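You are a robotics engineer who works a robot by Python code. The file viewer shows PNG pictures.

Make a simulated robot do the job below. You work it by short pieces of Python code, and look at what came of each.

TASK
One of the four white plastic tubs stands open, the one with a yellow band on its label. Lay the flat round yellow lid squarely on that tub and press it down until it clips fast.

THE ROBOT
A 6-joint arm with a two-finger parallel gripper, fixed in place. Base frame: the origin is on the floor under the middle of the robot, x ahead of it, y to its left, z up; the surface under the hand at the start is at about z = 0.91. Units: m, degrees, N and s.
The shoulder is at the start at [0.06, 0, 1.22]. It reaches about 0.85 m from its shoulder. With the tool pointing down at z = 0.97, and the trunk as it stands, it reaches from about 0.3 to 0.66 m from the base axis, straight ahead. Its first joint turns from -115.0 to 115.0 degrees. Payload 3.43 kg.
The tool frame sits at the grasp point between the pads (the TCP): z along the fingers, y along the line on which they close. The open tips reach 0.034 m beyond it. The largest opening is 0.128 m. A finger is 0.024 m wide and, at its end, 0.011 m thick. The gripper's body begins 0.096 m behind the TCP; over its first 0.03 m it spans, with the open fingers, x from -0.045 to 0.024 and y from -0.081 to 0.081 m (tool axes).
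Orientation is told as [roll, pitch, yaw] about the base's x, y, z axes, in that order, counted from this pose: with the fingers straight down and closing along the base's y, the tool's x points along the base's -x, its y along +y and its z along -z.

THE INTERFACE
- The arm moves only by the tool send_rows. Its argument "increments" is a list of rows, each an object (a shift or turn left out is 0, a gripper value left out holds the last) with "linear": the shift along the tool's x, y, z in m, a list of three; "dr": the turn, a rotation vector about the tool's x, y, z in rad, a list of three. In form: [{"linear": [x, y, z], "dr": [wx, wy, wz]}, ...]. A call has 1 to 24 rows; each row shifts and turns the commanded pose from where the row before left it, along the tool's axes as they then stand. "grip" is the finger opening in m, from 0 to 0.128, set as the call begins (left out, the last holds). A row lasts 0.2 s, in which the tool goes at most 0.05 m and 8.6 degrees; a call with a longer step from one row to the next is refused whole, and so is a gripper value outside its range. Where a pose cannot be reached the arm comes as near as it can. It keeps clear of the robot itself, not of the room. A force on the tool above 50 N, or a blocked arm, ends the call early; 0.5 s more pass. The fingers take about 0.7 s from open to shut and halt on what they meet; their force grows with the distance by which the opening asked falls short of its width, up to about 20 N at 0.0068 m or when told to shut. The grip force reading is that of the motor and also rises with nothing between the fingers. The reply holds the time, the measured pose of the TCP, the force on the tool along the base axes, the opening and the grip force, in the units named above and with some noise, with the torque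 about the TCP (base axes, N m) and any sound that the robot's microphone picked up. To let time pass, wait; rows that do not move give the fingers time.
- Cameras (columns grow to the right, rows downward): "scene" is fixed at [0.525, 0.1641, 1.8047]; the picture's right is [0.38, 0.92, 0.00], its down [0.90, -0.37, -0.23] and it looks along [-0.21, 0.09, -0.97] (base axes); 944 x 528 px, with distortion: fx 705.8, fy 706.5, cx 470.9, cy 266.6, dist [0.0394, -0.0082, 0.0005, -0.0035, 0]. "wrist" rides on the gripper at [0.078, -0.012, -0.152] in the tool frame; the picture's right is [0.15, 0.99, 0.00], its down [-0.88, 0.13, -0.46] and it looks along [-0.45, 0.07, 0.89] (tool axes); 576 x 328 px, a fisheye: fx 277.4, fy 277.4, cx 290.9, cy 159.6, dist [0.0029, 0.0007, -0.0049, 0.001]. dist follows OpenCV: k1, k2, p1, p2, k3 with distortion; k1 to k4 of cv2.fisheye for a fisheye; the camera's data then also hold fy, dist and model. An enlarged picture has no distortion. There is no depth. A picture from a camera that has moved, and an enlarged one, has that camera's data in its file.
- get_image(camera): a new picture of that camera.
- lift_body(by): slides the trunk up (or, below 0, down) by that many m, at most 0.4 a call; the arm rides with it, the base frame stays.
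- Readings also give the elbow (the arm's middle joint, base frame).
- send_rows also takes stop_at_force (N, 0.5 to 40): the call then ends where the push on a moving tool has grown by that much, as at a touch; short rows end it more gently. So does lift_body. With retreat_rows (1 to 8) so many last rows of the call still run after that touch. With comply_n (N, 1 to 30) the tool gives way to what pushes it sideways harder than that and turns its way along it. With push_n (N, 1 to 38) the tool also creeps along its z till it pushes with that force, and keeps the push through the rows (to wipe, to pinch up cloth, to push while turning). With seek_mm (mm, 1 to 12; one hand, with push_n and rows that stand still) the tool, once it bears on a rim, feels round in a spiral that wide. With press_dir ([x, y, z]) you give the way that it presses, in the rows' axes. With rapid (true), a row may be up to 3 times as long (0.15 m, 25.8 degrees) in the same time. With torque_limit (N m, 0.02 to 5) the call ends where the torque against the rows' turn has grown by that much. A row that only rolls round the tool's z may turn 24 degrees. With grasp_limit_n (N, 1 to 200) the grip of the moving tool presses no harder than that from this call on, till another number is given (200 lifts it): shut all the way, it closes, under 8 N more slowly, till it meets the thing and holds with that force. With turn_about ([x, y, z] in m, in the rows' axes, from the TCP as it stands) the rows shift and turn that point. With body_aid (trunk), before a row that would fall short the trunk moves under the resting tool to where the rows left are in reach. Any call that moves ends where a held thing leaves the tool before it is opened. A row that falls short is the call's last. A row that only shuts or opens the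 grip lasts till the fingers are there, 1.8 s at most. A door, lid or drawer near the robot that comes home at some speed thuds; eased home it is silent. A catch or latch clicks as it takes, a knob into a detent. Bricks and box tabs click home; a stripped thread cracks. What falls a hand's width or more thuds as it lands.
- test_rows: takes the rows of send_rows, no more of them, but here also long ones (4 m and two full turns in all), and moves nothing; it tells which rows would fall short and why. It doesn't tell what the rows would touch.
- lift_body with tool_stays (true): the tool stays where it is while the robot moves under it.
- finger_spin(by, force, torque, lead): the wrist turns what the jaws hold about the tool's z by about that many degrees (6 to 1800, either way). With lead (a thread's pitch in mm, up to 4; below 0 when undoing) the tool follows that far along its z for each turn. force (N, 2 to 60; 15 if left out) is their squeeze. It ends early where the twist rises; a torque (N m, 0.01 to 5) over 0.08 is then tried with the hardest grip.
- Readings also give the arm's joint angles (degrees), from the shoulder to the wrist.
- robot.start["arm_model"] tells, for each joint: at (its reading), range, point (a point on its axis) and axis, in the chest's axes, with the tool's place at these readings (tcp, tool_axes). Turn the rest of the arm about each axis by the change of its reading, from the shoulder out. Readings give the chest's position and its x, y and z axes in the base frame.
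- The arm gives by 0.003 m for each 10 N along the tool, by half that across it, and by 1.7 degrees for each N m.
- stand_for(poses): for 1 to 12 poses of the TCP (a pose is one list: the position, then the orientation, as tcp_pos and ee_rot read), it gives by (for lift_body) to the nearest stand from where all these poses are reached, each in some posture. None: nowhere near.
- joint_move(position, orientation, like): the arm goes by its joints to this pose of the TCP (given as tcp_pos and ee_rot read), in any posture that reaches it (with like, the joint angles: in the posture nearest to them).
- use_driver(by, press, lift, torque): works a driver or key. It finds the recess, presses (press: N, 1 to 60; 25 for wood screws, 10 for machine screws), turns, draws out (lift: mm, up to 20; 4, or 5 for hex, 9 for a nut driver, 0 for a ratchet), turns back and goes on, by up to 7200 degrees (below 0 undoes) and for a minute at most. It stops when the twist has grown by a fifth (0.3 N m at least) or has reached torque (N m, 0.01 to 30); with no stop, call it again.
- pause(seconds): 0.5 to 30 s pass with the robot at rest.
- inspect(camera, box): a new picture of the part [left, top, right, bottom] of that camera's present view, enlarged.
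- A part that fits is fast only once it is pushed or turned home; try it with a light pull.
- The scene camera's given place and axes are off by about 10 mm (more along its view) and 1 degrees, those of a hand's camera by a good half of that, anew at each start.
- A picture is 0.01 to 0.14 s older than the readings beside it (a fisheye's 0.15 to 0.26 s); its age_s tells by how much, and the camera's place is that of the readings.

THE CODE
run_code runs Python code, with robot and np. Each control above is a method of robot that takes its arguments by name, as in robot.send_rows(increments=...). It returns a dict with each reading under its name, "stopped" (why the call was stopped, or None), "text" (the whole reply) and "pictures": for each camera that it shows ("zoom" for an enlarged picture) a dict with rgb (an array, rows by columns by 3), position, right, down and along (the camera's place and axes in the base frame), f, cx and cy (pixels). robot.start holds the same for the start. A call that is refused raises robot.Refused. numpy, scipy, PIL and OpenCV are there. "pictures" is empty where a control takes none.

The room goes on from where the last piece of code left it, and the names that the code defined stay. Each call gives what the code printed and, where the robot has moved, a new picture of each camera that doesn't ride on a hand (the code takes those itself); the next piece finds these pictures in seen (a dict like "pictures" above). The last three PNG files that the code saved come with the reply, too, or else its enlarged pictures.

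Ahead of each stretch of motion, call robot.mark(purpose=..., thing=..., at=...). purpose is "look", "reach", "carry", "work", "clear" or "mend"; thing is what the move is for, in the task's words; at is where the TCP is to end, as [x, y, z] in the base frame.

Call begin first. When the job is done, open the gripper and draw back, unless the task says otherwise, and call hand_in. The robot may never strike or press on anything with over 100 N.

Request:
begin()

```text
The code runs in /workdir/runs/start0.
clock: 0.0
tcp_pos: [0.468, 0.0682, 1.1866]
ee_rot: [0.1, 0.0, 0.0]
contact_force: [-0.6, -0.1, 1.0]
wrist_torque: [0.02, -0.03, -0.03]
opening: 0.1279
grasp_force: 0.0
joint angles: [-9.5, 15.8, 0.0, 91.9, 0.0, 72.3, 9.5]
elbow: [0.1735, 0.0156, 1.4983]
trunk travel left (down, up): [-0.9, 0.09]
chest position: [0.0003, -0.0008, 1.2201]
chest axes: [[1.0, 0.0, 0.0], [0.0, 1.0, 0.0], [0.0, 0.0, 1.0]]
at 0 s; pictures: scene
```

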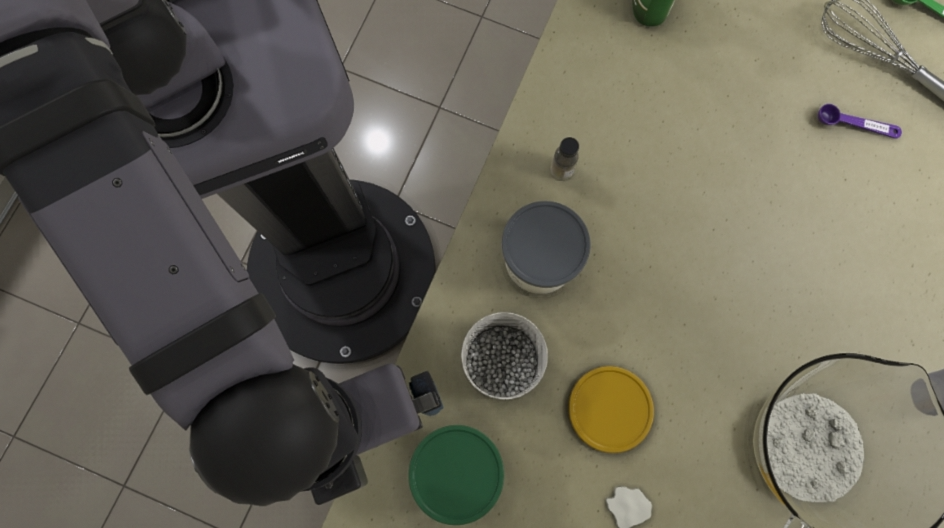

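```python
import numpy as np, cv2
from PIL import Image
print(robot.start.keys())
print(robot.start['arm_model'])
print({k:v for k,v in robot.start['pictures']['scene'].items() if k!='rgb'})
w=robot.get_image(camera='wrist')
print(w['text'])
W0=w['pictures']['wrist']
print({k:v for k,v in W0.items() if k!='rgb'})
Image.fromarray(W0['rgb']).resize((1152,656),Image.LANCZOS).save('w0.png')
z=robot.inspect(camera='scene',box=[440,290,680,470])
Z0=z['pictures']['zoom']
print({k:v for k,v in Z0.items() if k!='rgb'},Z0['rgb'].shape)
Image.fromarray(Z0['rgb']).save('z0.png')
```

```text
dict_keys(['stopped', 'text', 'clock', 'tcp_pos', 'ee_rot', 'contact_force', 'wrist_torque', 'opening', 'grasp_force', 'joint angles', 'elbow', 'trunk travel left (down, up)', 'chest position', 'chest axes', 'pictures', 'arm_model'])
{'at': [-9.49, 15.77, 0.0, 91.95, -0.01, 72.28, 9.49], 'range': [[-112.0, 112.0], [-18.0, 155.0], [0.0, 0.0], [2.0, 147.0], [-164.0, 164.0], [-115.0, 115.0], [-172.0, 172.0]], 'point': [[0.06, 0.0, -0.1], [0.06, 0.0, 0.0], [0.0839, 0.004, 0.0857], [0.1728, 0.0189, 0.2763], [0.2744, 0.0358, 0.2801], [0.468, 0.0682, 0.2175], [0.468, 0.0682, 0.1475]], 'axis': [[0.0, 0.0, -1.0], [-0.1648, 0.9863, 0.0], [0.0, 0.0, 0.0], [-0.1648, 0.9863, 0.0], [0.9396, 0.157, -0.3043], [-0.1649, 0.9863, -0.0001], [0.0, -0.0001, -1.0]], 'slides': [False, False, False, False, False, False, False], 'tcp': [0.468, 0.0682, -0.0335], 'tool_axes': [[-1.0, 0.0, 0.0], [0.0, 1.0, -0.0001], [0.0, -0.0001, -1.0]]}
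{'position': array([0.525 , 0.1641, 1.8047]), 'right': array([0.3826, 0.9239, 0.    ]), 'down': array([ 0.8991, -0.3724, -0.23  ]), 'along': array([-0.2125,  0.088 , -0.9732]), 'f': 705.8, 'cx': 470.9, 'cy': 266.6, 'fy': 706.5, 'dist': array([ 0.0394, -0.0082,  0.0005, -0.0035,  0.    ]), 'model': 'radial', 'age_s': 0.03}
taken
{'position': array([0.3915, 0.0561, 1.3379]), 'right': array([-0.1482,  0.9889, -0.001 ]), 'down': array([0.88  , 0.1323, 0.456 ]), 'along': array([ 0.4511,  0.0666, -0.8899]), 'f': 277.4, 'cx': 290.9, 'cy': 159.6, 'fy': 277.4, 'dist': array([ 0.0029,  0.0007, -0.0049,  0.001 ]), 'model': 'fisheye', 'age_s': 0.219}
{'position': array([0.525 , 0.1641, 1.8047]), 'right': array([0.3826, 0.9239, 0.    ]), 'down': array([ 0.8991, -0.3724, -0.23  ]), 'along': array([-0.2125,  0.088 , -0.9732]), 'f': 2060.1, 'cx': 211.9, 'cy': -68.1, 'age_s': 0.03} (523, 944, 3)
at 0 s; pictures: w0.png, z0.png
```

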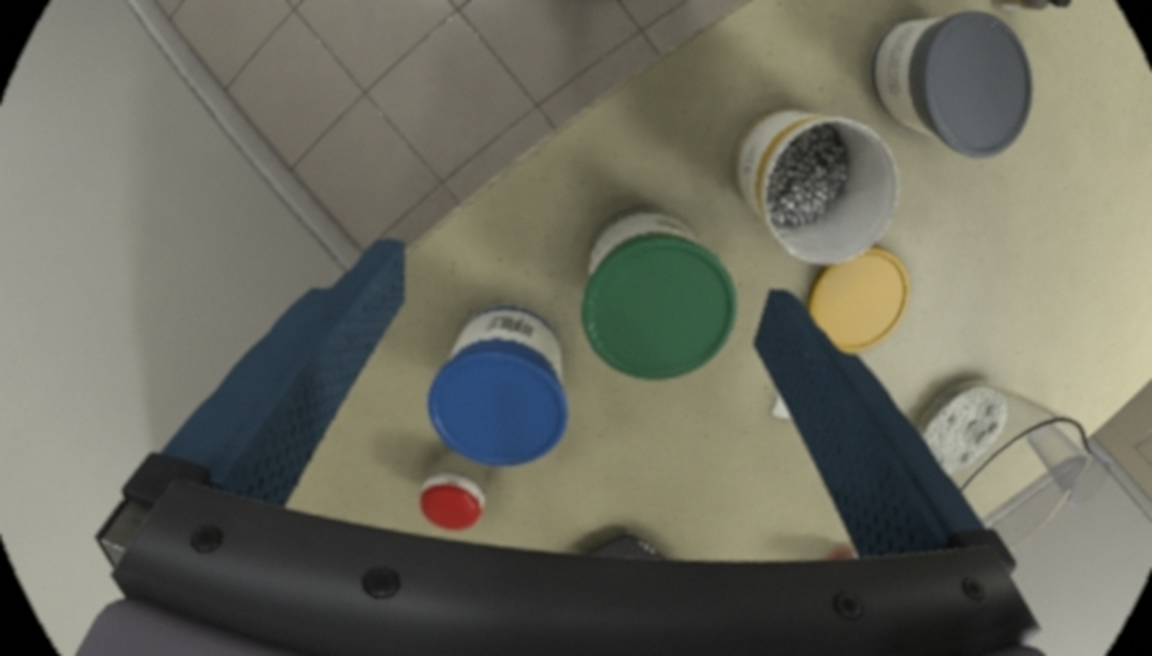

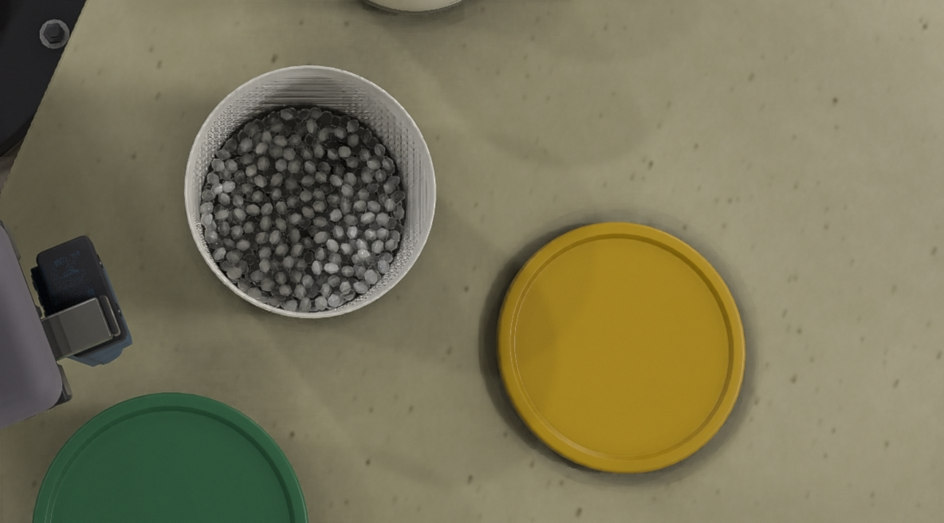

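```python
def zoom(cam,box,name=None):
    z=robot.inspect(camera=cam,box=box)['pictures']['zoom']
    if name: Image.fromarray(z['rgb']).save(name)
    print({k:(np.round(v,4).tolist() if not isinstance(v,str) else v) for k,v in z.items() if k!='rgb'},z['rgb'].shape)
    return z
S0=robot.start['pictures']['scene']
Zl=zoom('scene',[532,355,692,465],'zl.png')
Zt=zoom('scene',[425,301,585,411],'zt.png')
Zw=zoom('wrist',[330,40,500,190],'zw.png')
```

```text
{'position': [0.525, 0.1641, 1.8047], 'right': [0.3826, 0.9239, 0.0], 'down': [0.8991, -0.3724, -0.23], 'along': [-0.2125, 0.088, -0.9732], 'f': 3369.6, 'cx': -201.3, 'cy': -420.4, 'age_s': 0.03} (523, 944, 3)
{'position': [0.525, 0.1641, 1.8047], 'right': [0.3826, 0.9239, 0.0], 'down': [0.8991, -0.3724, -0.23], 'along': [-0.2125, 0.088, -0.9732], 'f': 3367.1, 'cx': 308.9, 'cy': -164.1, 'age_s': 0.03} (523, 944, 3)
{'position': [0.3915, 0.0561, 1.3379], 'right': [-0.1482, 0.9889, -0.001], 'down': [0.88, 0.1323, 0.456], 'along': [0.4511, 0.0666, -0.8899], 'f': 653.6, 'cx': -93.3, 'cy': 434.4, 'age_s': 0.219} (576, 576, 3)
at 0 s; pictures: zl.png, zt.png, zw.png
```

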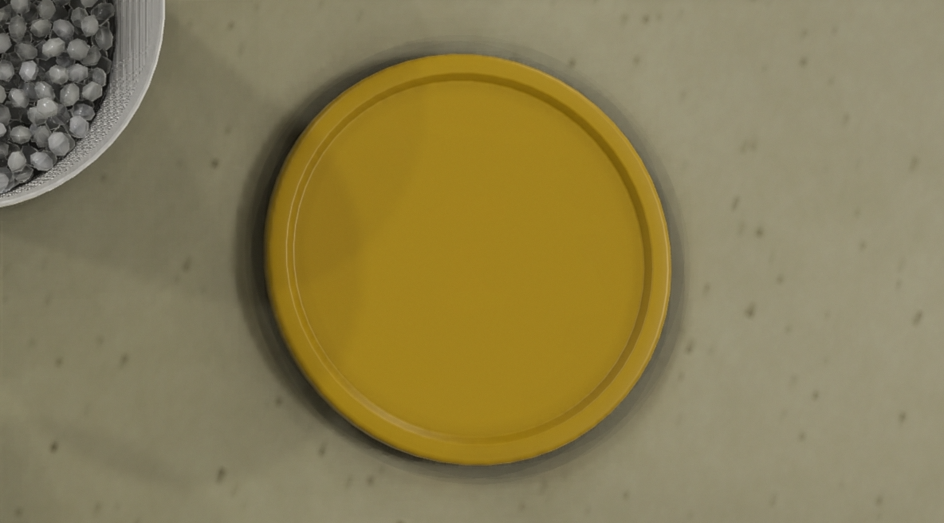

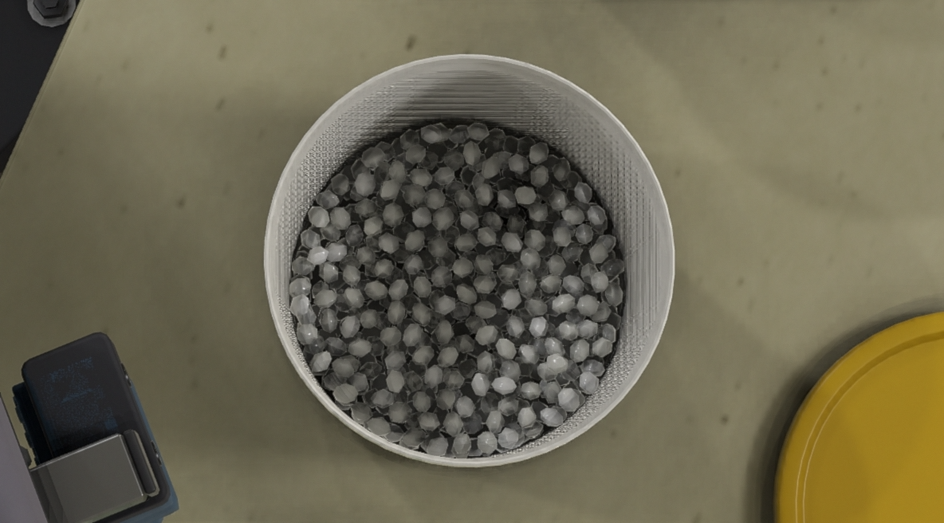

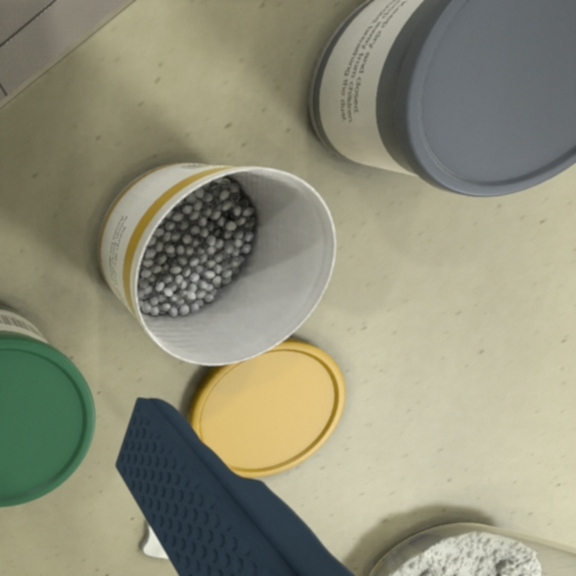

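```python
from scipy.optimize import least_squares
from scipy.ndimage import map_coordinates, gaussian_filter
from scipy.spatial.transform import Rotation as Rot
def axes(p): return np.array([p['right'],p['down'],p['along']],float)
def rays(p,uv):
    uv=np.atleast_2d(np.array(uv,float))
    K=np.array([[p['f'],0,p['cx']],[0,p.get('fy',p['f']),p['cy']],[0,0,1.]])
    m=p.get('model')
    if m=='fisheye': n=cv2.fisheye.undistortPoints(uv[:,None,:].copy(),K,np.array(p['dist'],float))[:,0]
    elif m=='radial': n=cv2.undistortPoints(uv[:,None,:].copy(),K,np.array(p['dist'],float))[:,0]
    else: n=(uv-[p['cx'],p['cy']])/p['f']
    d=np.c_[n,np.ones(len(n))]@axes(p)
    return d/np.linalg.norm(d,axis=1)[:,None]
def proj(p,P):
    P=np.atleast_2d(np.array(P,float)); c=(P-p['position'])@axes(p).T
    K=np.array([[p['f'],0,p['cx']],[0,p.get('fy',p['f']),p['cy']],[0,0,1.]])
    m=p.get('model')
    if m=='fisheye': return cv2.fisheye.projectPoints(c[:,None,:].copy(),np.zeros(3),np.zeros(3),K,np.array(p['dist'],float))[0][:,0]
    if m=='radial': return cv2.projectPoints(c,np.zeros(3),np.zeros(3),K,np.array(p['dist'],float))[0][:,0]
    return c[:,:2]/c[:,2:]*p['f']+[p['cx'],p['cy']]
def onz(p,uv,z):
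    d=rays(p,uv); t=(z-p['position'][2])/d[:,2]
    return p['position']+d*t[:,None]
def fitc(P):
    A=np.c_[2*P[:,:2],np.ones(len(P))]; s=np.linalg.lstsq(A,(P[:,:2]**2).sum(1),rcond=None)[0]
    r=np.sqrt(s[2]+s[0]**2+s[1]**2)
    o=least_squares(lambda q:np.hypot(P[:,0]-q[0],P[:,1]-q[1])-q[2],[s[0],s[1],r],loss='soft_l1',f_scale=0.0003)
    return o.x,np.std(o.fun)
def ell_edges(img,pts,half=6,n=120,sign=-1,sig=0.8):
    e=cv2.fitEllipse(np.array(pts,np.float32)); (cx,cy),(a,b),an=e; an=np.radians(an)
    t=np.linspace(0,2*np.pi,n,endpoint=False)
    R=np.array([[np.cos(an),-np.sin(an)],[np.sin(an),np.cos(an)]])
    P=np.c_[a/2*np.cos(t),b/2*np.sin(t)]@R.T+[cx,cy]
    N=np.c_[np.cos(t)/a,np.sin(t)/b]@R.T; N/=np.linalg.norm(N,axis=1)[:,None]
    return snap(img,P,N,half,sign,sig)
def snap(img,P,N,half=6,sign=-1,sig=0.8):
    g=gaussian_filter(img.astype(float),sig)
    s=np.arange(-half,half+.01,.1); out=[];st=[]
    for p,nn in zip(P,N):
        q=p+s[:,None]*nn
        v=map_coordinates(g,[q[:,1],q[:,0]],order=3,prefilter=False,mode='nearest'); d=np.gradient(v,s)*sign
        i=np.argmax(d); out.append(q[i]); st.append(d[i])
    return np.array(out),np.array(st)
def yel(rgb): r=rgb.astype(float); return (r[...,0]+r[...,1])/2-r[...,2]
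def blu(rgb): return rgb[...,2].astype(float)
El,sl=ell_edges(yel(Zl['rgb']),[(266,255),(470,54),(671,265),(480,465),(325,110),(615,120),(615,405),(328,405)],half=10)
Et,st=ell_edges(blu(Zt['rgb']),[(264,258),(468,54),(675,260),(470,467),(325,115),(615,115),(615,405),(325,405)],half=8)
Etw,stw=ell_edges(blu(Zw['rgb']),[(250,167),(300,180),(335,240),(310,315),(215,365),(165,350),(137,305),(150,238),(195,188)],half=4)
Elw,slw=ell_edges(yel(Zw['rgb']),[(290,340),(330,356),(345,395),(320,445),(255,477),(205,455),(190,415),(215,370)],half=5)
def show(p,Es,name,sc=1):
    im=cv2.resize(p['rgb'],None,fx=sc,fy=sc,interpolation=cv2.INTER_CUBIC)
    cols=[(255,0,0),(0,255,255),(255,0,255),(0,255,0),(0,0,255)]
    for k,E in enumerate(Es):
        for u,v in E: cv2.circle(im,(int(round((u+.5)*sc-.5)),int(round((v+.5)*sc-.5))),1,cols[k%5],-1)
    Image.fromarray(im).save(name)
show(Zl,[El],'a.png');show(Zt,[Et],'b.png');show(Zw,[Etw,Elw],'c.png',2)
for z in [0.90,0.91,0.92,0.93]:
    print('lid',z,fitc(onz(Zl,El,z)),fitc(onz(Zw,Elw[slw>5],z)))
for z in [0.98,1.0,1.01,1.02,1.03,1.04,1.06]:
    print('tub',z,fitc(onz(Zt,Et,z)),fitc(onz(Zw,Etw[stw>5],z)))
```

```text
lid 0.9 (array([0.56410304, 0.33882386, 0.05311215]), np.float64(7.6252581534066e-05)) (array([0.55586527, 0.34991146, 0.055349  ]), np.float64(0.0015533152807035847))
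lid 0.91 (array([0.56367082, 0.33689256, 0.05252509]), np.float64(7.54096533641254e-05)) (array([0.55210883, 0.34320372, 0.05408362]), np.float64(0.0015170083053030485))
lid 0.92 (array([0.56323859, 0.33496125, 0.05193803]), np.float64(7.456672868763313e-05)) (array([0.54835242, 0.33649598, 0.05281824]), np.float64(0.0014807125743585257))
lid 0.93 (array([0.56280637, 0.33302995, 0.05135097]), np.float64(7.37238074406967e-05)) (array([0.54459605, 0.32978823, 0.05155285]), np.float64(0.0014444287640675037))
tub 0.98 (array([0.45762836, 0.23429903, 0.05030264]), np.float64(8.829410568374135e-05)) (array([0.44830433, 0.24455884, 0.05375207]), np.float64(0.00048383877821920284))
tub 1.0 (array([0.45926224, 0.23259654, 0.04908275]), np.float64(8.615189775452696e-05)) (array([0.44512715, 0.23402649, 0.0507498 ]), np.float64(0.0004564397624361592))
tub 1.01 (array([0.46007918, 0.2317453 , 0.0484728 ]), np.float64(8.508083037064519e-05)) (array([0.44353859, 0.22876031, 0.04924865]), np.float64(0.0004427480863081512))
tub 1.02 (array([0.46089612, 0.23089405, 0.04786286]), np.float64(8.400978663402451e-05)) (array([0.44195006, 0.22349413, 0.0477475 ]), np.float64(0.0004290620997556505))
tub 1.03 (array([0.46171306, 0.23004281, 0.04725291]), np.float64(8.293876598967716e-05)) (array([0.44036155, 0.21822795, 0.04624633]), np.float64(0.00041538219356106263))
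tub 1.04 (array([0.46252999, 0.22919157, 0.04664297]), np.float64(8.186776788347693e-05)) (array([0.43877307, 0.21296176, 0.04474514]), np.float64(0.00040170879911740286))
tub 1.06 (array([0.46416387, 0.2274891 , 0.04542308]), np.float64(7.972583707234595e-05)) (array([0.4355962 , 0.2024294 , 0.04174274]), np.float64(0.0003743834086413298))
at 0 s; pictures: a.png, b.png, c.png
```

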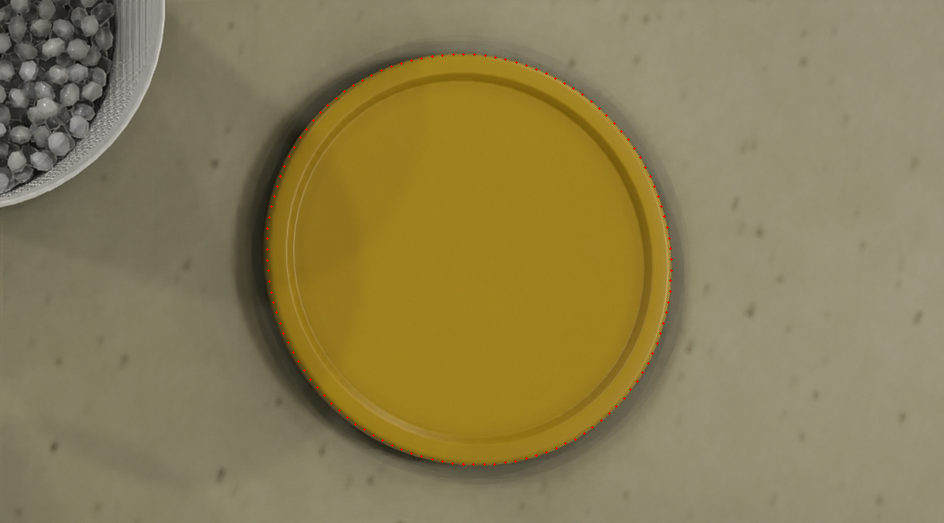

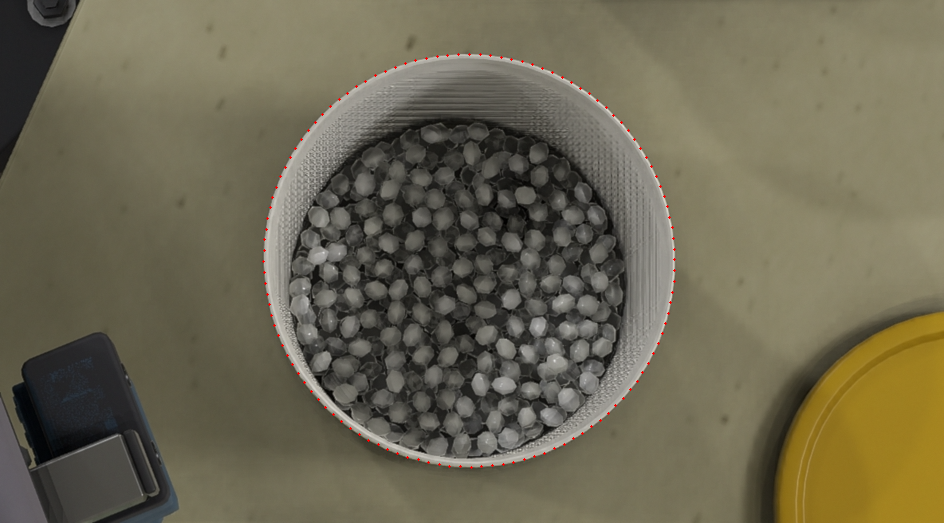

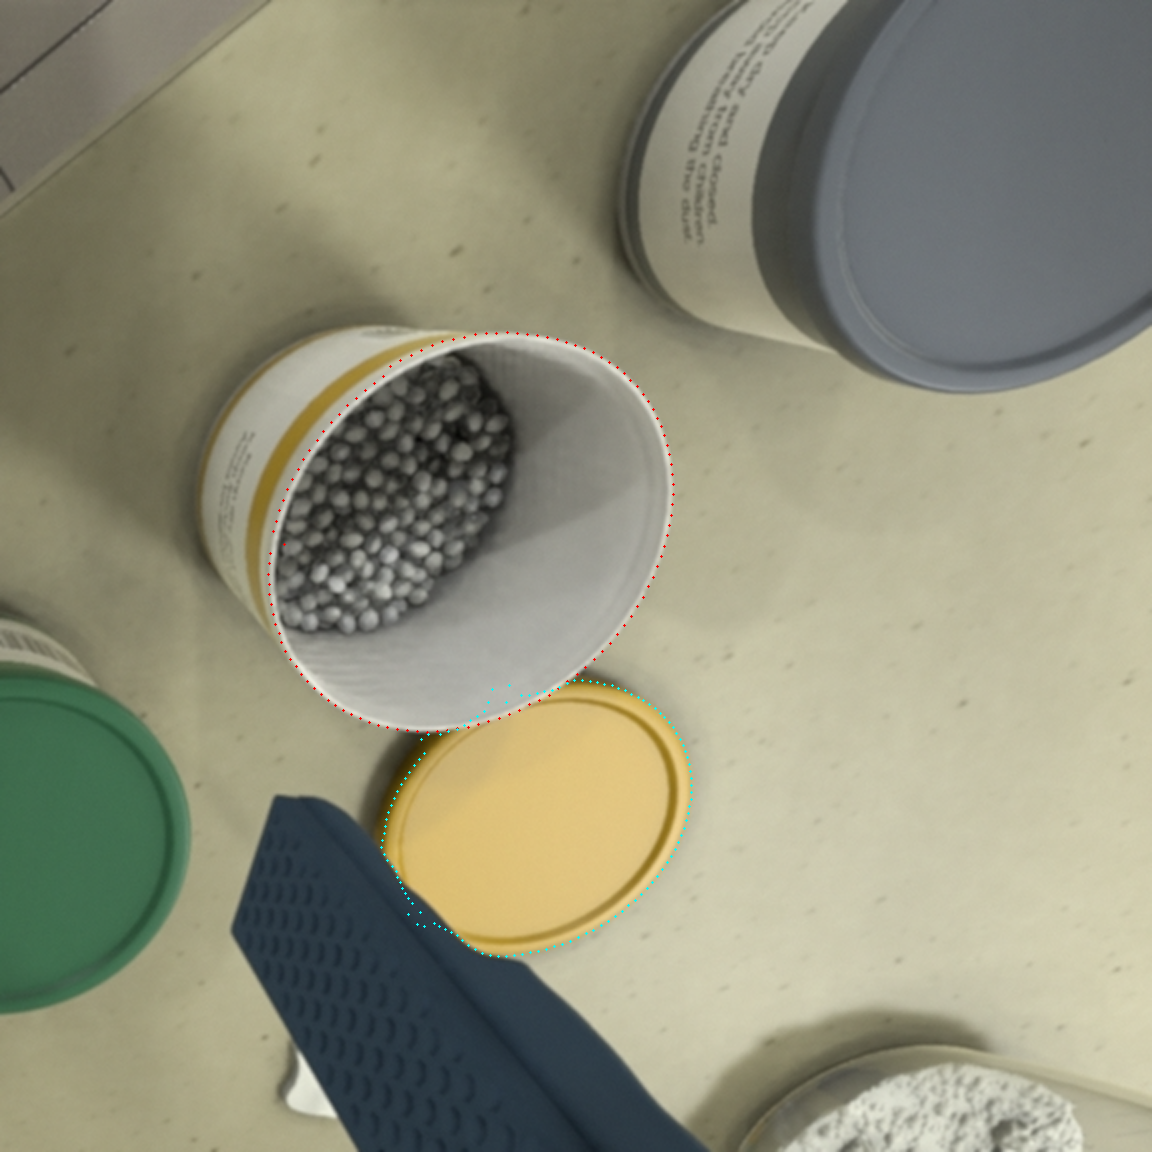

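```python
R0=np.diag([-1.,1,-1])
def Rtool(rpy): return Rot.from_euler('xyz',rpy,degrees=True).as_matrix()@R0
cur=w
print(w.keys())
p0=np.array(robot.start['tcp_pos']); Rs=Rtool(robot.start['ee_rot'])
print('cam in tool',Rs.T@(W0['position']-p0), axes(W0)@Rs)
ZfL=zoom('wrist',[140,100,230,190])
ZfR=zoom('wrist',[355,125,445,215])
def T2B(q,p=p0,R=Rs): return p+np.atleast_2d(q)@R.T
ims=[]
for Z,s in ((ZfL,-1),(ZfR,1)):
    pts=[[x,s*y,z] for x in(-.012,.012) for y in (.064,.075) for z in (.034,)]+[[x,s*.064,z] for x in(-.012,.012) for z in (.02,.01,0)]
    uv=proj(Z,T2B(pts)); print(np.round(uv,1).tolist())
    im=np.clip(Z['rgb'].astype(float)*1.6,0,255).astype(np.uint8).copy()
    for u,v in uv: cv2.circle(im,(int(u),int(v)),2,(255,0,0),-1)
    ims.append(im)
Image.fromarray(np.hstack(ims)).save('f.png')
Zs=zoom('scene',[380,130,740,528],'s.png')
```

```text
dict_keys(['stopped', 'text', 'taken', 'pictures'])
cam in tool [ 0.0765     -0.01183591 -0.15132089] [[ 0.1482      0.98889675  0.00272595]
 [-0.88        0.13309567 -0.4557684 ]
 [-0.4511      0.06504673  0.89001488]]
{'position': [0.3915, 0.0561, 1.3379], 'right': [-0.1482, 0.9889, -0.001], 'down': [0.88, 0.1323, 0.456], 'along': [0.4511, 0.0666, -0.8899], 'f': 1470.3, 'cx': 904.2, 'cy': 376.7, 'age_s': 0.219} (576, 576, 3)
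{'position': [0.3915, 0.0561, 1.3379], 'right': [-0.1482, 0.9889, -0.001], 'down': [0.88, 0.1323, 0.456], 'along': [0.4511, 0.0666, -0.8899], 'f': 1459.8, 'cx': -343.4, 'cy': 225.0, 'age_s': 0.219} (576, 576, 3)
[[435.7, 278.0], [354.4, 266.9], [436.5, 109.5], [350.6, 97.2], [404.5, 321.1], [379.6, 355.6], [352.1, 393.6], [403.5, 143.5], [377.0, 170.8], [347.4, 201.1]]
[[90.7, 249.4], [164.6, 259.5], [140.4, 95.8], [218.2, 107.0], [117.8, 298.2], [139.4, 336.9], [163.1, 379.5], [172.4, 137.1], [198.0, 170.2], [226.4, 206.7]]
{'position': [0.525, 0.1641, 1.8047], 'right': [0.3826, 0.9239, 0.0], 'down': [0.8991, -0.3724, -0.23], 'along': [-0.2125, 0.088, -0.9732], 'f': 932.0, 'cx': 354.4, 'cy': 179.9, 'age_s': 0.03} (523, 944, 3)
at 0 s; pictures: f.png, s.png
```

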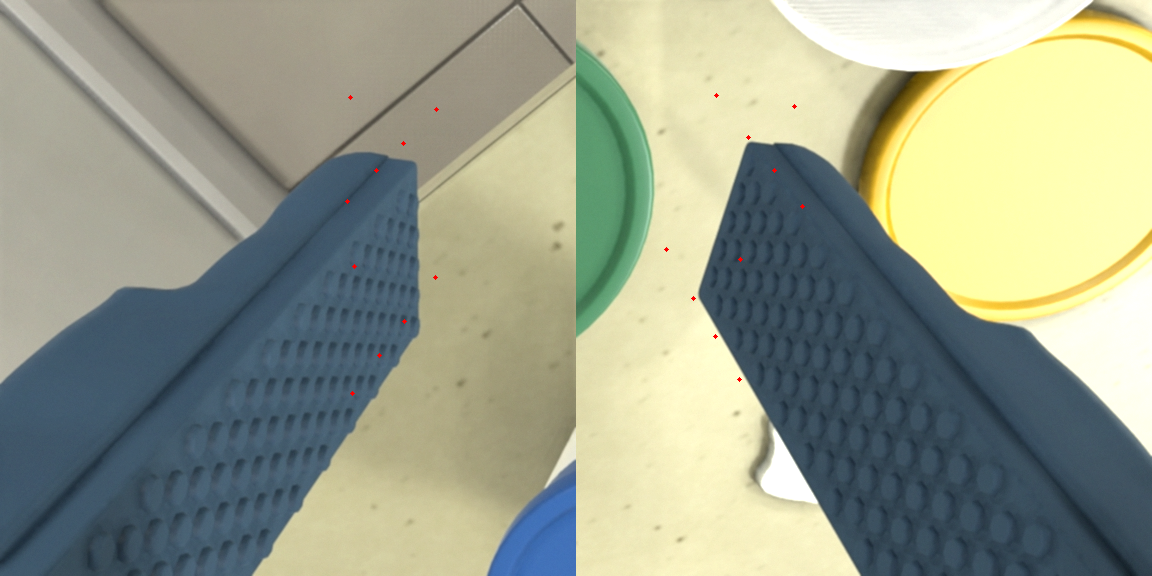

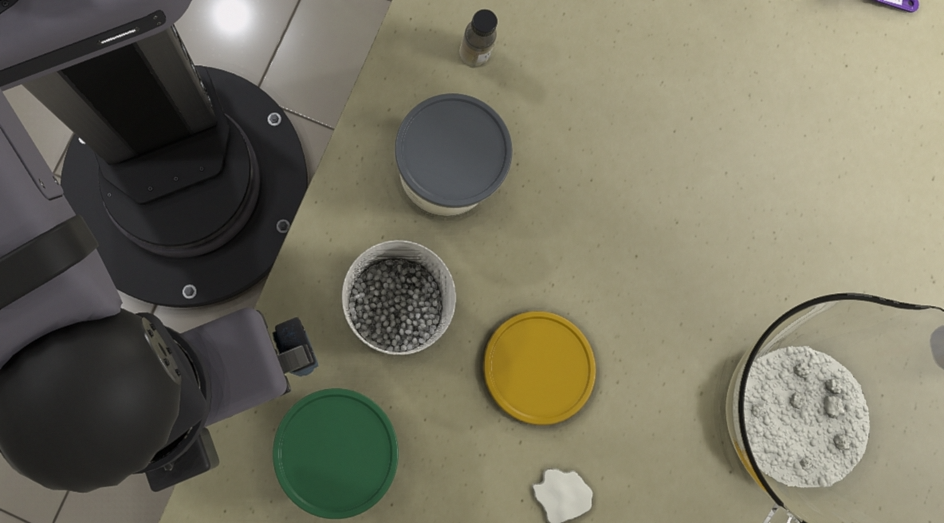

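```python
Ctool=np.array([0.078,-0.012,-0.152]); Atool=axes(W0)@Rs
def trays(Z,uv): return rays(Z,uv)@axes(Z).T@Atool
for nm,l,r in (('near',(415,163),(173,142)),('far',(419,333),(123,294))):
    dl=trays(ZfL,[l])[0]; dr=trays(ZfR,[r])[0]
    k=0.128/(dr[1]/dr[2]-dl[1]/dl[2])
    print(nm,Ctool+dl/dl[2]*k,Ctool+dr/dr[2]*k)
    print('  at z .034',Ctool+dl/dl[2]*.186,Ctool+dr/dr[2]*.186)
for nm,uv,z in (('gray',(546,243),1.03),('green',(456,474),1.02),('paper',(629,506),.92),('jugrim',(765,440),1.1),('bottle',(569,147),1.0)):
    print(nm,onz(S0,[uv],z))
print(robot.stand_for(poses=[[0.55,0.336,0.944,0,0,0],[0.55,0.336,1.08,0,0,0],[0.445,0.23,1.08,0,0,0],[0.445,0.23,1.03,0,0,0]]))
print(robot.test_rows(increments=[{'linear':[-0.03,0.15,0.03]},{'linear':[-0.052,0.118,0.1]},{'linear':[0,0,0.113]},{'linear':[0,0,-0.13]},{'linear':[0.105,-0.106,0]}])['text'])
```

```text
near [ 0.01062375 -0.0632605   0.02078799] [0.01230297 0.0647395  0.02078799]
  at z .034 [ 0.00547191 -0.06718006  0.034     ] [0.00727953 0.07060729 0.034     ]
far [-0.01288444 -0.06289194  0.0211248 ] [-0.01068447  0.06510806  0.0211248 ]
  at z .034 [-0.01964347 -0.06667675  0.034     ] [-0.01727989  0.07084254  0.034     ]
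gray [[0.36307409 0.32362827 1.03      ]]
green [[0.55703764 0.13389459 1.02      ]]
paper [[0.67324807 0.30632873 0.92      ]]
jugrim [[0.63832611 0.42468372 1.1       ]]
bottle [[0.25678172 0.40481597 1.        ]]
{'stopped': None, 'text': 'by: None', 'by': None, 'pictures': {}}
every row is in reach
at 0 s; pictures: scene
```

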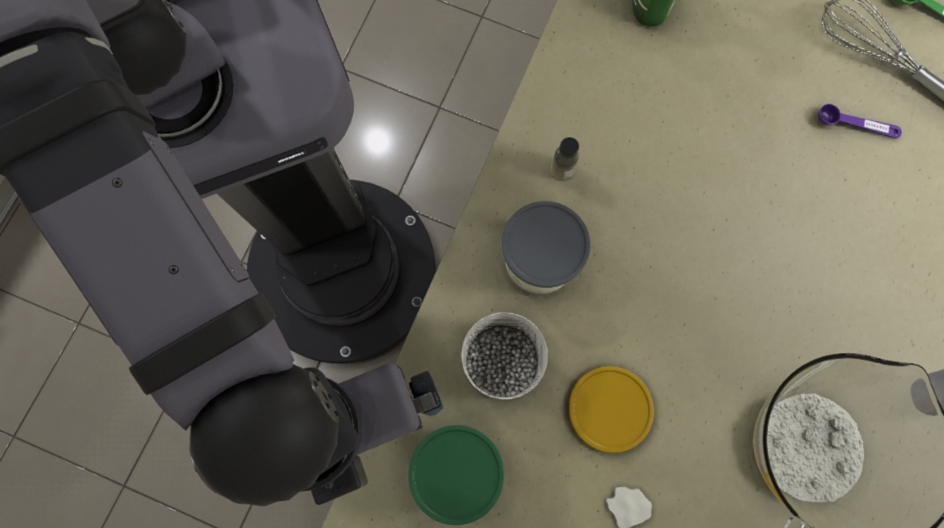

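```python
jr=[(785,503),(770,470),(765,440),(768,410),(780,385),(800,367),(825,357),(850,355),(875,358)]
for z in (1.0,1.05,1.1,1.15,1.2):
    print(z,fitc(onz(S0,jr,z)),fitc(onz(W0,np.array([(962,488),(985,461),(1015,438),(1045,424),(1065,421)])/2,z))[0])
Zg=zoom('scene',[476,188,616,298]); Zn=zoom('scene',[386,419,526,528])
def colmask_fit(Z,f,z):
    m=f(Z['rgb'].astype(float)).astype(np.uint8)
    m=cv2.morphologyEx(m,cv2.MORPH_OPEN,np.ones((5,5)))
    c=max(cv2.findContours(m,cv2.RETR_EXTERNAL,cv2.CHAIN_APPROX_NONE)[0],key=cv2.contourArea)[:,0]
    return fitc(onz(Z,c[::5],z))
for z in (1.0,1.02,1.04):
    print(z,'green',colmask_fit(Zn,lambda r:r[...,1]-r[...,0]>20,z),'gray',colmask_fit(Zg,lambda r:r[...,2]-r[...,0]>0,z))
    print('  w green',colmask_fit(W0,lambda r:r[...,1]-r[...,0]>20,z))
for p in ([0.55,0.336,0.944,0,0,0],[0.55,0.336,1.08,0,0,0],[0.445,0.23,1.03,0,0,0]):
    print(p,robot.stand_for(poses=[p])['text'])
Zj=zoom('wrist',[440,160,570,290],'j.png')
```

```text
1.0 (array([0.70104655, 0.55214842, 0.10312306]), np.float64(0.0008265909113390265)) [0.71510886 0.61220927 0.10748154]
1.05 (array([0.69008228, 0.52803381, 0.09668824]), np.float64(0.0007742670282578454)) [0.66724512 0.52988513 0.09157309]
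1.1 (array([0.67911998, 0.50391958, 0.09025541]), np.float64(0.0007221107408085824)) [0.61937904 0.44756182 0.07566388]
1.15 (array([0.66816049, 0.47980581, 0.08382533]), np.float64(0.0006701455553515869)) [0.57150824 0.36524034 0.05975324]
1.2 (array([0.65720426, 0.45569252, 0.07739845]), np.float64(0.0006183732990572145)) [0.52362737 0.28292378 0.04383981]
{'position': [0.525, 0.1641, 1.8047], 'right': [0.3826, 0.9239, 0.0], 'down': [0.8991, -0.3724, -0.23], 'along': [-0.2125, 0.088, -0.9732], 'f': 3359.6, 'cx': 114.2, 'cy': 373.7, 'age_s': 0.03} (523, 944, 3)
{'position': [0.525, 0.1641, 1.8047], 'right': [0.3826, 0.9239, 0.0], 'down': [0.8991, -0.3724, -0.23], 'along': [-0.2125, 0.088, -0.9732], 'f': 3417.9, 'cx': 542.9, 'cy': -735.0, 'age_s': 0.03} (523, 944, 3)
1.0 green (array([0.5580858 , 0.13340803, 0.05196836]), np.float64(7.072670383492177e-05)) gray (array([0.35693005, 0.32958137, 0.05191597]), np.float64(0.00010846259807154645))
  w green (array([0.54862631, 0.13291217, 0.0529538 ]), np.float64(0.00062728377344526))
1.02 green (array([0.55726348, 0.13417083, 0.05067675]), np.float64(6.89688187139954e-05)) gray (array([0.36110722, 0.32546844, 0.05062563]), np.float64(0.00010576635701013715))
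  w green (array([0.53932313, 0.12836662, 0.04982312]), np.float64(0.0005898826812531478))
1.04 green (array([0.55644116, 0.13493364, 0.04938514]), np.float64(6.721093834026771e-05)) gray (array([0.3652844 , 0.32135552, 0.0493353 ]), np.float64(0.00010307016519884545))
  w green (array([0.5300201 , 0.12382092, 0.0466922 ]), np.float64(0.0005525022265968687))
[0.55, 0.336, 0.944, 0, 0, 0] by: None
[0.55, 0.336, 1.08, 0, 0, 0] by: None
[0.445, 0.23, 1.03, 0, 0, 0] by: 0.0
{'position': [0.3915, 0.0561, 1.3379], 'right': [-0.1482, 0.9889, -0.001], 'down': [0.88, 0.1323, 0.456], 'along': [0.4511, 0.0666, -0.8899], 'f': 463.3, 'cx': -276.0, 'cy': 88.5, 'age_s': 0.219} (576, 576, 3)
at 0 s; pictures: scene, j.png
```

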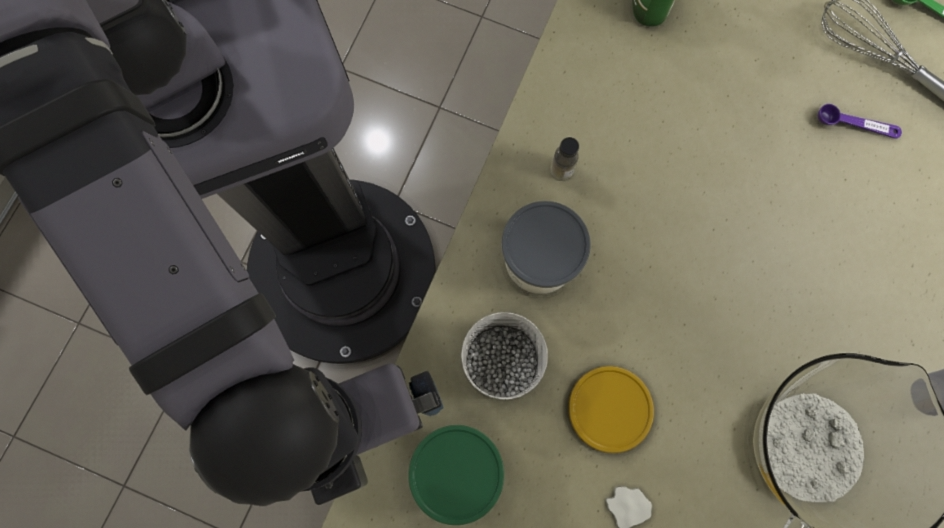

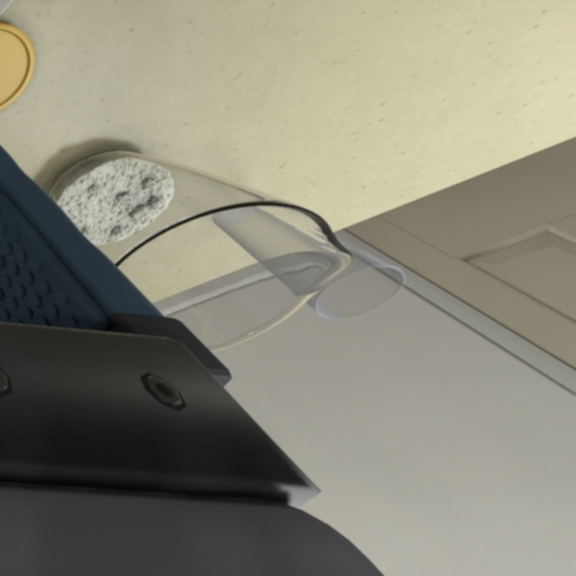

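```python
cmd=np.array([0.468,0.0682,1.1866]); Rc=Rtool([0,0,0])
def bez(P,n,ease=True):
    P=[np.array(p,float) for p in P]
    ts=np.linspace(0,1,400); 
    def ev(t):
        Q=P
        while len(Q)>1: Q=[a*(1-t)+b*t for a,b in zip(Q[:-1],Q[1:])]
        return Q[0]
    C=np.array([ev(t) for t in ts]); L=np.r_[0,np.cumsum(np.linalg.norm(np.diff(C,axis=0),axis=1))]
    u=np.linspace(0,1,n+1)
    if ease: u=0.4*u+0.6*(0.5-0.5*np.cos(np.pi*u))
    return np.array([np.interp(u*L[-1],L,C[:,k]) for k in range(3)]).T
def mkrows(path): return [{'linear':(Rc.T@d).tolist()} for d in np.diff(path,axis=0)]
def go(pts,n,hold=0,**kw):
    global cmd,last
    path=bez([cmd]+list(pts),n)
    rows=mkrows(path)+[{'linear':[0,0,0]}]*hold
    last=robot.send_rows(increments=rows,**kw)
    cmd=path[-1].copy() if not last['stopped'] else np.array(last['tcp_pos'])
    print(last['text']); return last
def wshot(name=None):
    r=robot.get_image(camera='wrist'); W=r['pictures']['wrist']
    if name: Image.fromarray(W['rgb']).resize((1152,656),Image.LANCZOS).save(name)
    return W
def boxfor(W,c,r,m=8):
    t=np.linspace(0,6.283,40); uv=proj(W,np.c_[c[0]+r*np.cos(t),c[1]+r*np.sin(t),np.full(40,c[2])])
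    h,w_=W['rgb'].shape[:2]
    return [int(max(0,uv[:,0].min()-m)),int(max(0,uv[:,1].min()-m)),int(min(w_,uv[:,0].max()+m)),int(min(h,uv[:,1].max()+m))]
robot.mark(purpose='reach',thing='yellow lid',at=[0.549,0.336,0.945])
r1=go([[0.474,0.14,1.16],[0.492,0.205,1.12]],6,hold=1)
W1=wshot('w1.png')
Z1t=zoom('wrist',boxfor(W1,[0.445,0.23,1.005],0.05),'z1t.png')
Z1l=zoom('wrist',boxfor(W1,[0.549,0.336,0.92],0.053),'z1l.png')
```

```text
clock: 1.9
tcp_pos: [0.4925, 0.2061, 1.1181]
ee_rot: [0.1, 0.0, 0.0]
contact_force: [-0.2, -0.7, 0.2]
wrist_torque: [-0.04, 0.02, 0.0]
opening: 0.1279
grasp_force: 0.1
joint angles: [-25.4, 31.6, 0.0, 81.1, 0.0, 67.3, 25.4]
elbow: [0.2296, 0.0781, 1.4512]
joints allow a turn about the tool's z of: [140.0, -190.0]
trunk travel left (down, up): [-0.9, 0.09]
chest position: [0.0004, -0.0007, 1.2201]
chest axes: [[1.0, 0.0, -0.0001], [0.0, 1.0, -0.0001], [0.0001, 0.0001, 1.0]]
{'position': [0.4147, 0.1931, 1.2714], 'right': [-0.146, 0.9892, -0.0007], 'down': [0.8813, 0.1303, 0.4544], 'along': [0.4496, 0.0657, -0.8908], 'f': 1133.0, 'cx': 130.4, 'cy': 730.9, 'age_s': 0.222} (576, 576, 3)
{'position': [0.4147, 0.1931, 1.2714], 'right': [-0.146, 0.9892, -0.0007], 'down': [0.8813, 0.1303, 0.4544], 'along': [0.4496, 0.0657, -0.8908], 'f': 1637.4, 'cx': -245.0, 'cy': 406.0, 'age_s': 0.222} (576, 576, 3)
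at 2 s; pictures: scene, w1.png, z1t.png, z1l.png
```

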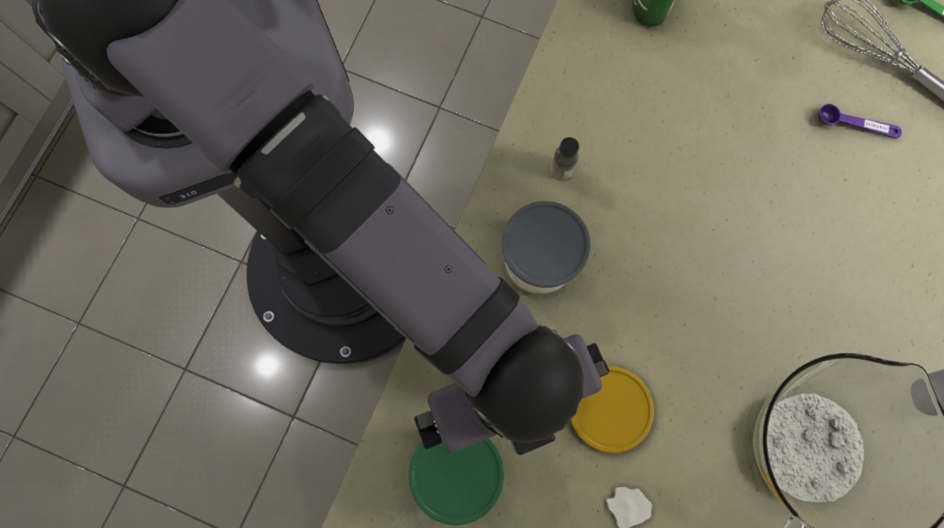

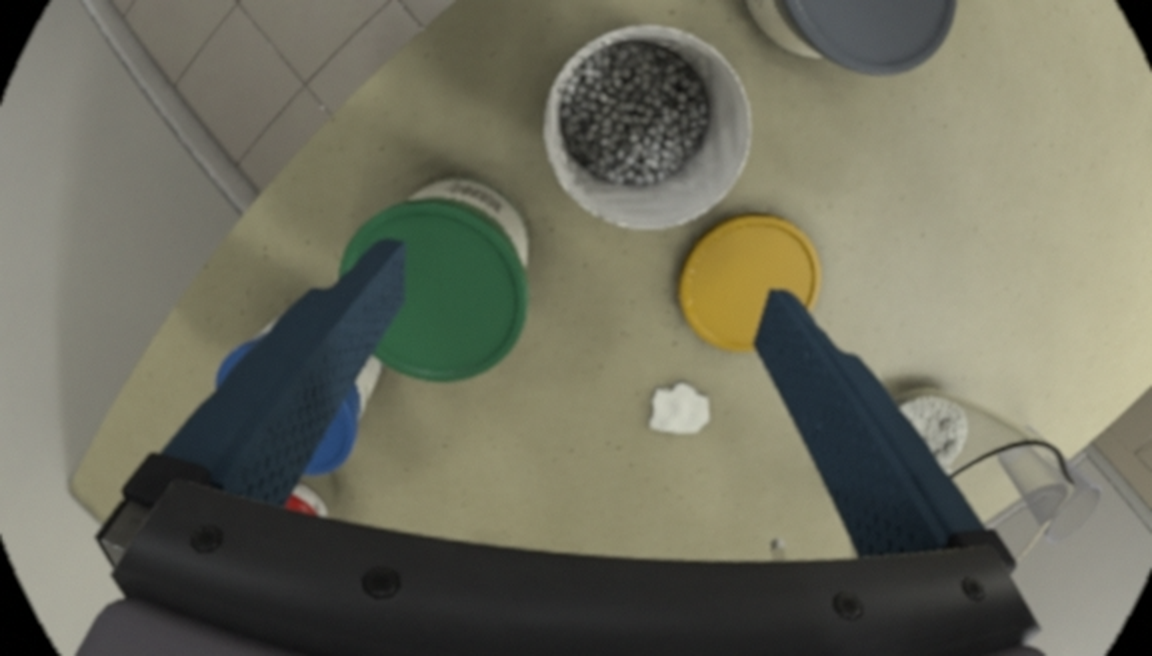

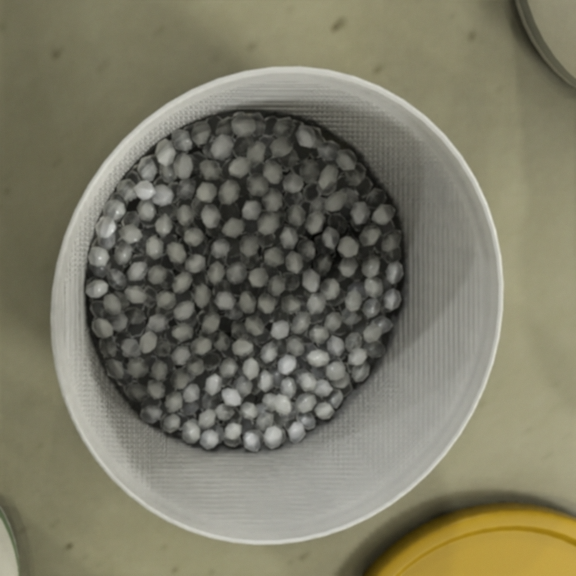

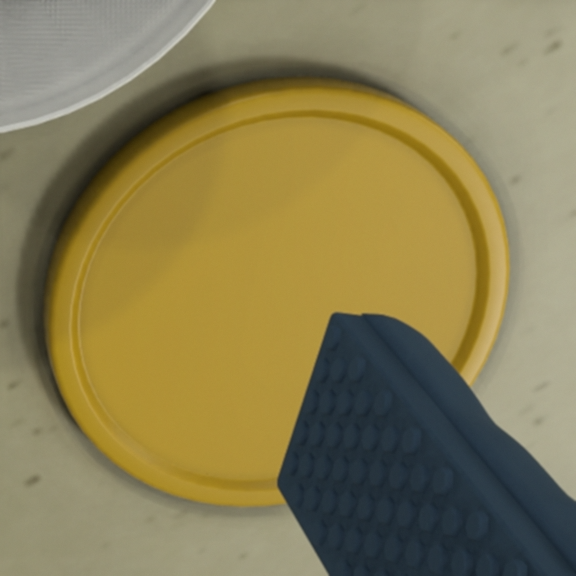

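```python
E1t,s1t=ell_edges(blu(Z1t['rgb']),[(288,67),(420,110),(502,280),(440,455),(260,544),(120,485),(52,320),(120,145)],half=8)
E1l,s1l=ell_edges(yel(Z1l['rgb']),[(310,78),(440,125),(510,260),(480,375),(250,506),(110,460),(46,320),(130,150)],half=8)
k=~((E1l[:,0]>268)&(E1l[:,1]>378)); E1l=E1l[k]
show(Z1t,[E1t],'a.png');show(Z1l,[E1l],'b.png')
# far-side silhouette of lid = top edge ; near side = bottom edge
kt=~((Etw[:,0]<235)&(Etw[:,1]<325))
for z in (0.995,1.0,1.005,1.01,1.015):
    print('tub',z,np.round(fitc(onz(Zw,Etw[kt],z))[0],4),np.round(fitc(onz(Z1t,E1t,z))[0],4),fitc(onz(Z1t,E1t,z))[1],np.round(fitc(onz(Zt,Et,z))[0],4))
kl=(Elw[:,0]>292)|((Elw[:,1]>465)&(Elw[:,0]>245))
for z in (0.905,0.91,0.915,0.92,0.925):
    print('lid',z,np.round(fitc(onz(Zw,Elw[kl],z))[0],4),np.round(fitc(onz(Z1l,E1l,z))[0],4),fitc(onz(Z1l,E1l,z))[1])
```

```text
tub 0.995 [0.446  0.2367 0.0515] [0.4453 0.2314 0.0522] 3.6420808590544565e-05 [0.4589 0.233  0.0494]
tub 1.0 [0.4452 0.2341 0.0507] [0.4447 0.2307 0.0512] 3.57619294723003e-05 [0.4593 0.2326 0.0491]
tub 1.005 [0.4444 0.2314 0.05  ] [0.4442 0.23   0.0503] 3.510305344072412e-05 [0.4597 0.2322 0.0488]
tub 1.01 [0.4436 0.2288 0.0492] [0.4436 0.2293 0.0493] 3.44441803523932e-05 [0.4601 0.2317 0.0485]
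tub 1.015 [0.4428 0.2262 0.0485] [0.443  0.2286 0.0484] 3.378531006725335e-05 [0.4605 0.2313 0.0482]
lid 0.905 [0.5541 0.3459 0.0552] [0.5541 0.3413 0.0558] 0.0009421230290663005
lid 0.91 [0.5523 0.3426 0.0546] [0.5522 0.3393 0.0551] 0.0009278876315021525
lid 0.915 [0.5504 0.3392 0.054 ] [0.5503 0.3372 0.0543] 0.0009137208569944877
lid 0.92 [0.5485 0.3359 0.0533] [0.5483 0.3352 0.0536] 0.0008996228598854581
lid 0.925 [0.5466 0.3325 0.0527] [0.5464 0.3332 0.0528] 0.0008855936182595581
at 2 s; pictures: a.png, b.png
```

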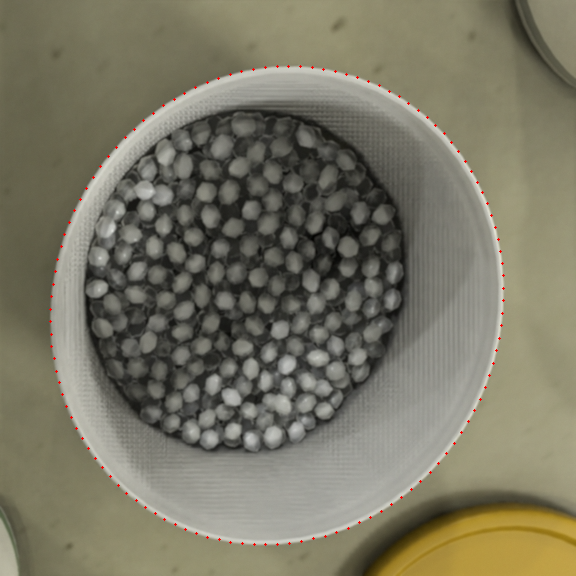

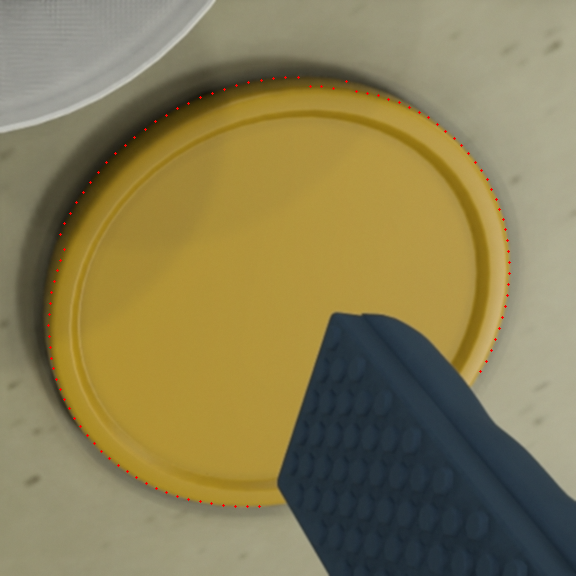

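```python
robot.mark(purpose='reach',thing='yellow lid',at=[0.547,0.334,0.945])
r2=go([[0.53,0.30,1.09],[0.547,0.334,1.07],[0.547,0.334,0.985]],8,hold=2)
W2=wshot('w2.png')
Z2l=zoom('wrist',boxfor(W2,[0.547,0.334,0.92],0.056),'z2l.png')
```

```text
clock: 4.2
tcp_pos: [0.5457, 0.3342, 0.9845]
ee_rot: [0.1, 0.0, 0.0]
contact_force: [0.3, 0.0, 0.9]
mean force: [-0.15, -0.12, -0.39]
wrist_torque: [-0.02, 0.01, 0.0]
opening: 0.1279
grasp_force: 0.1
joint angles: [-34.5, 69.4, 0.0, 37.7, 0.0, 72.9, 34.5]
elbow: [0.3003, 0.1675, 1.2922]
joints allow a turn about the tool's z of: [130.0, -200.0]
trunk travel left (down, up): [-0.9, 0.09]
chest position: [0.0003, -0.0008, 1.2201]
chest axes: [[1.0, 0.0, 0.0], [0.0, 1.0, 0.0], [0.0, 0.0, 1.0]]
{'position': [0.4687, 0.3233, 1.1368], 'right': [-0.1467, 0.9892, -0.0005], 'down': [0.8805, 0.1309, 0.4556], 'along': [0.4507, 0.0665, -0.8901], 'f': 989.3, 'cx': 293.4, 'cy': 446.0, 'age_s': 0.241} (576, 576, 3)
at 4 s; pictures: scene, w2.png, z2l.png
```

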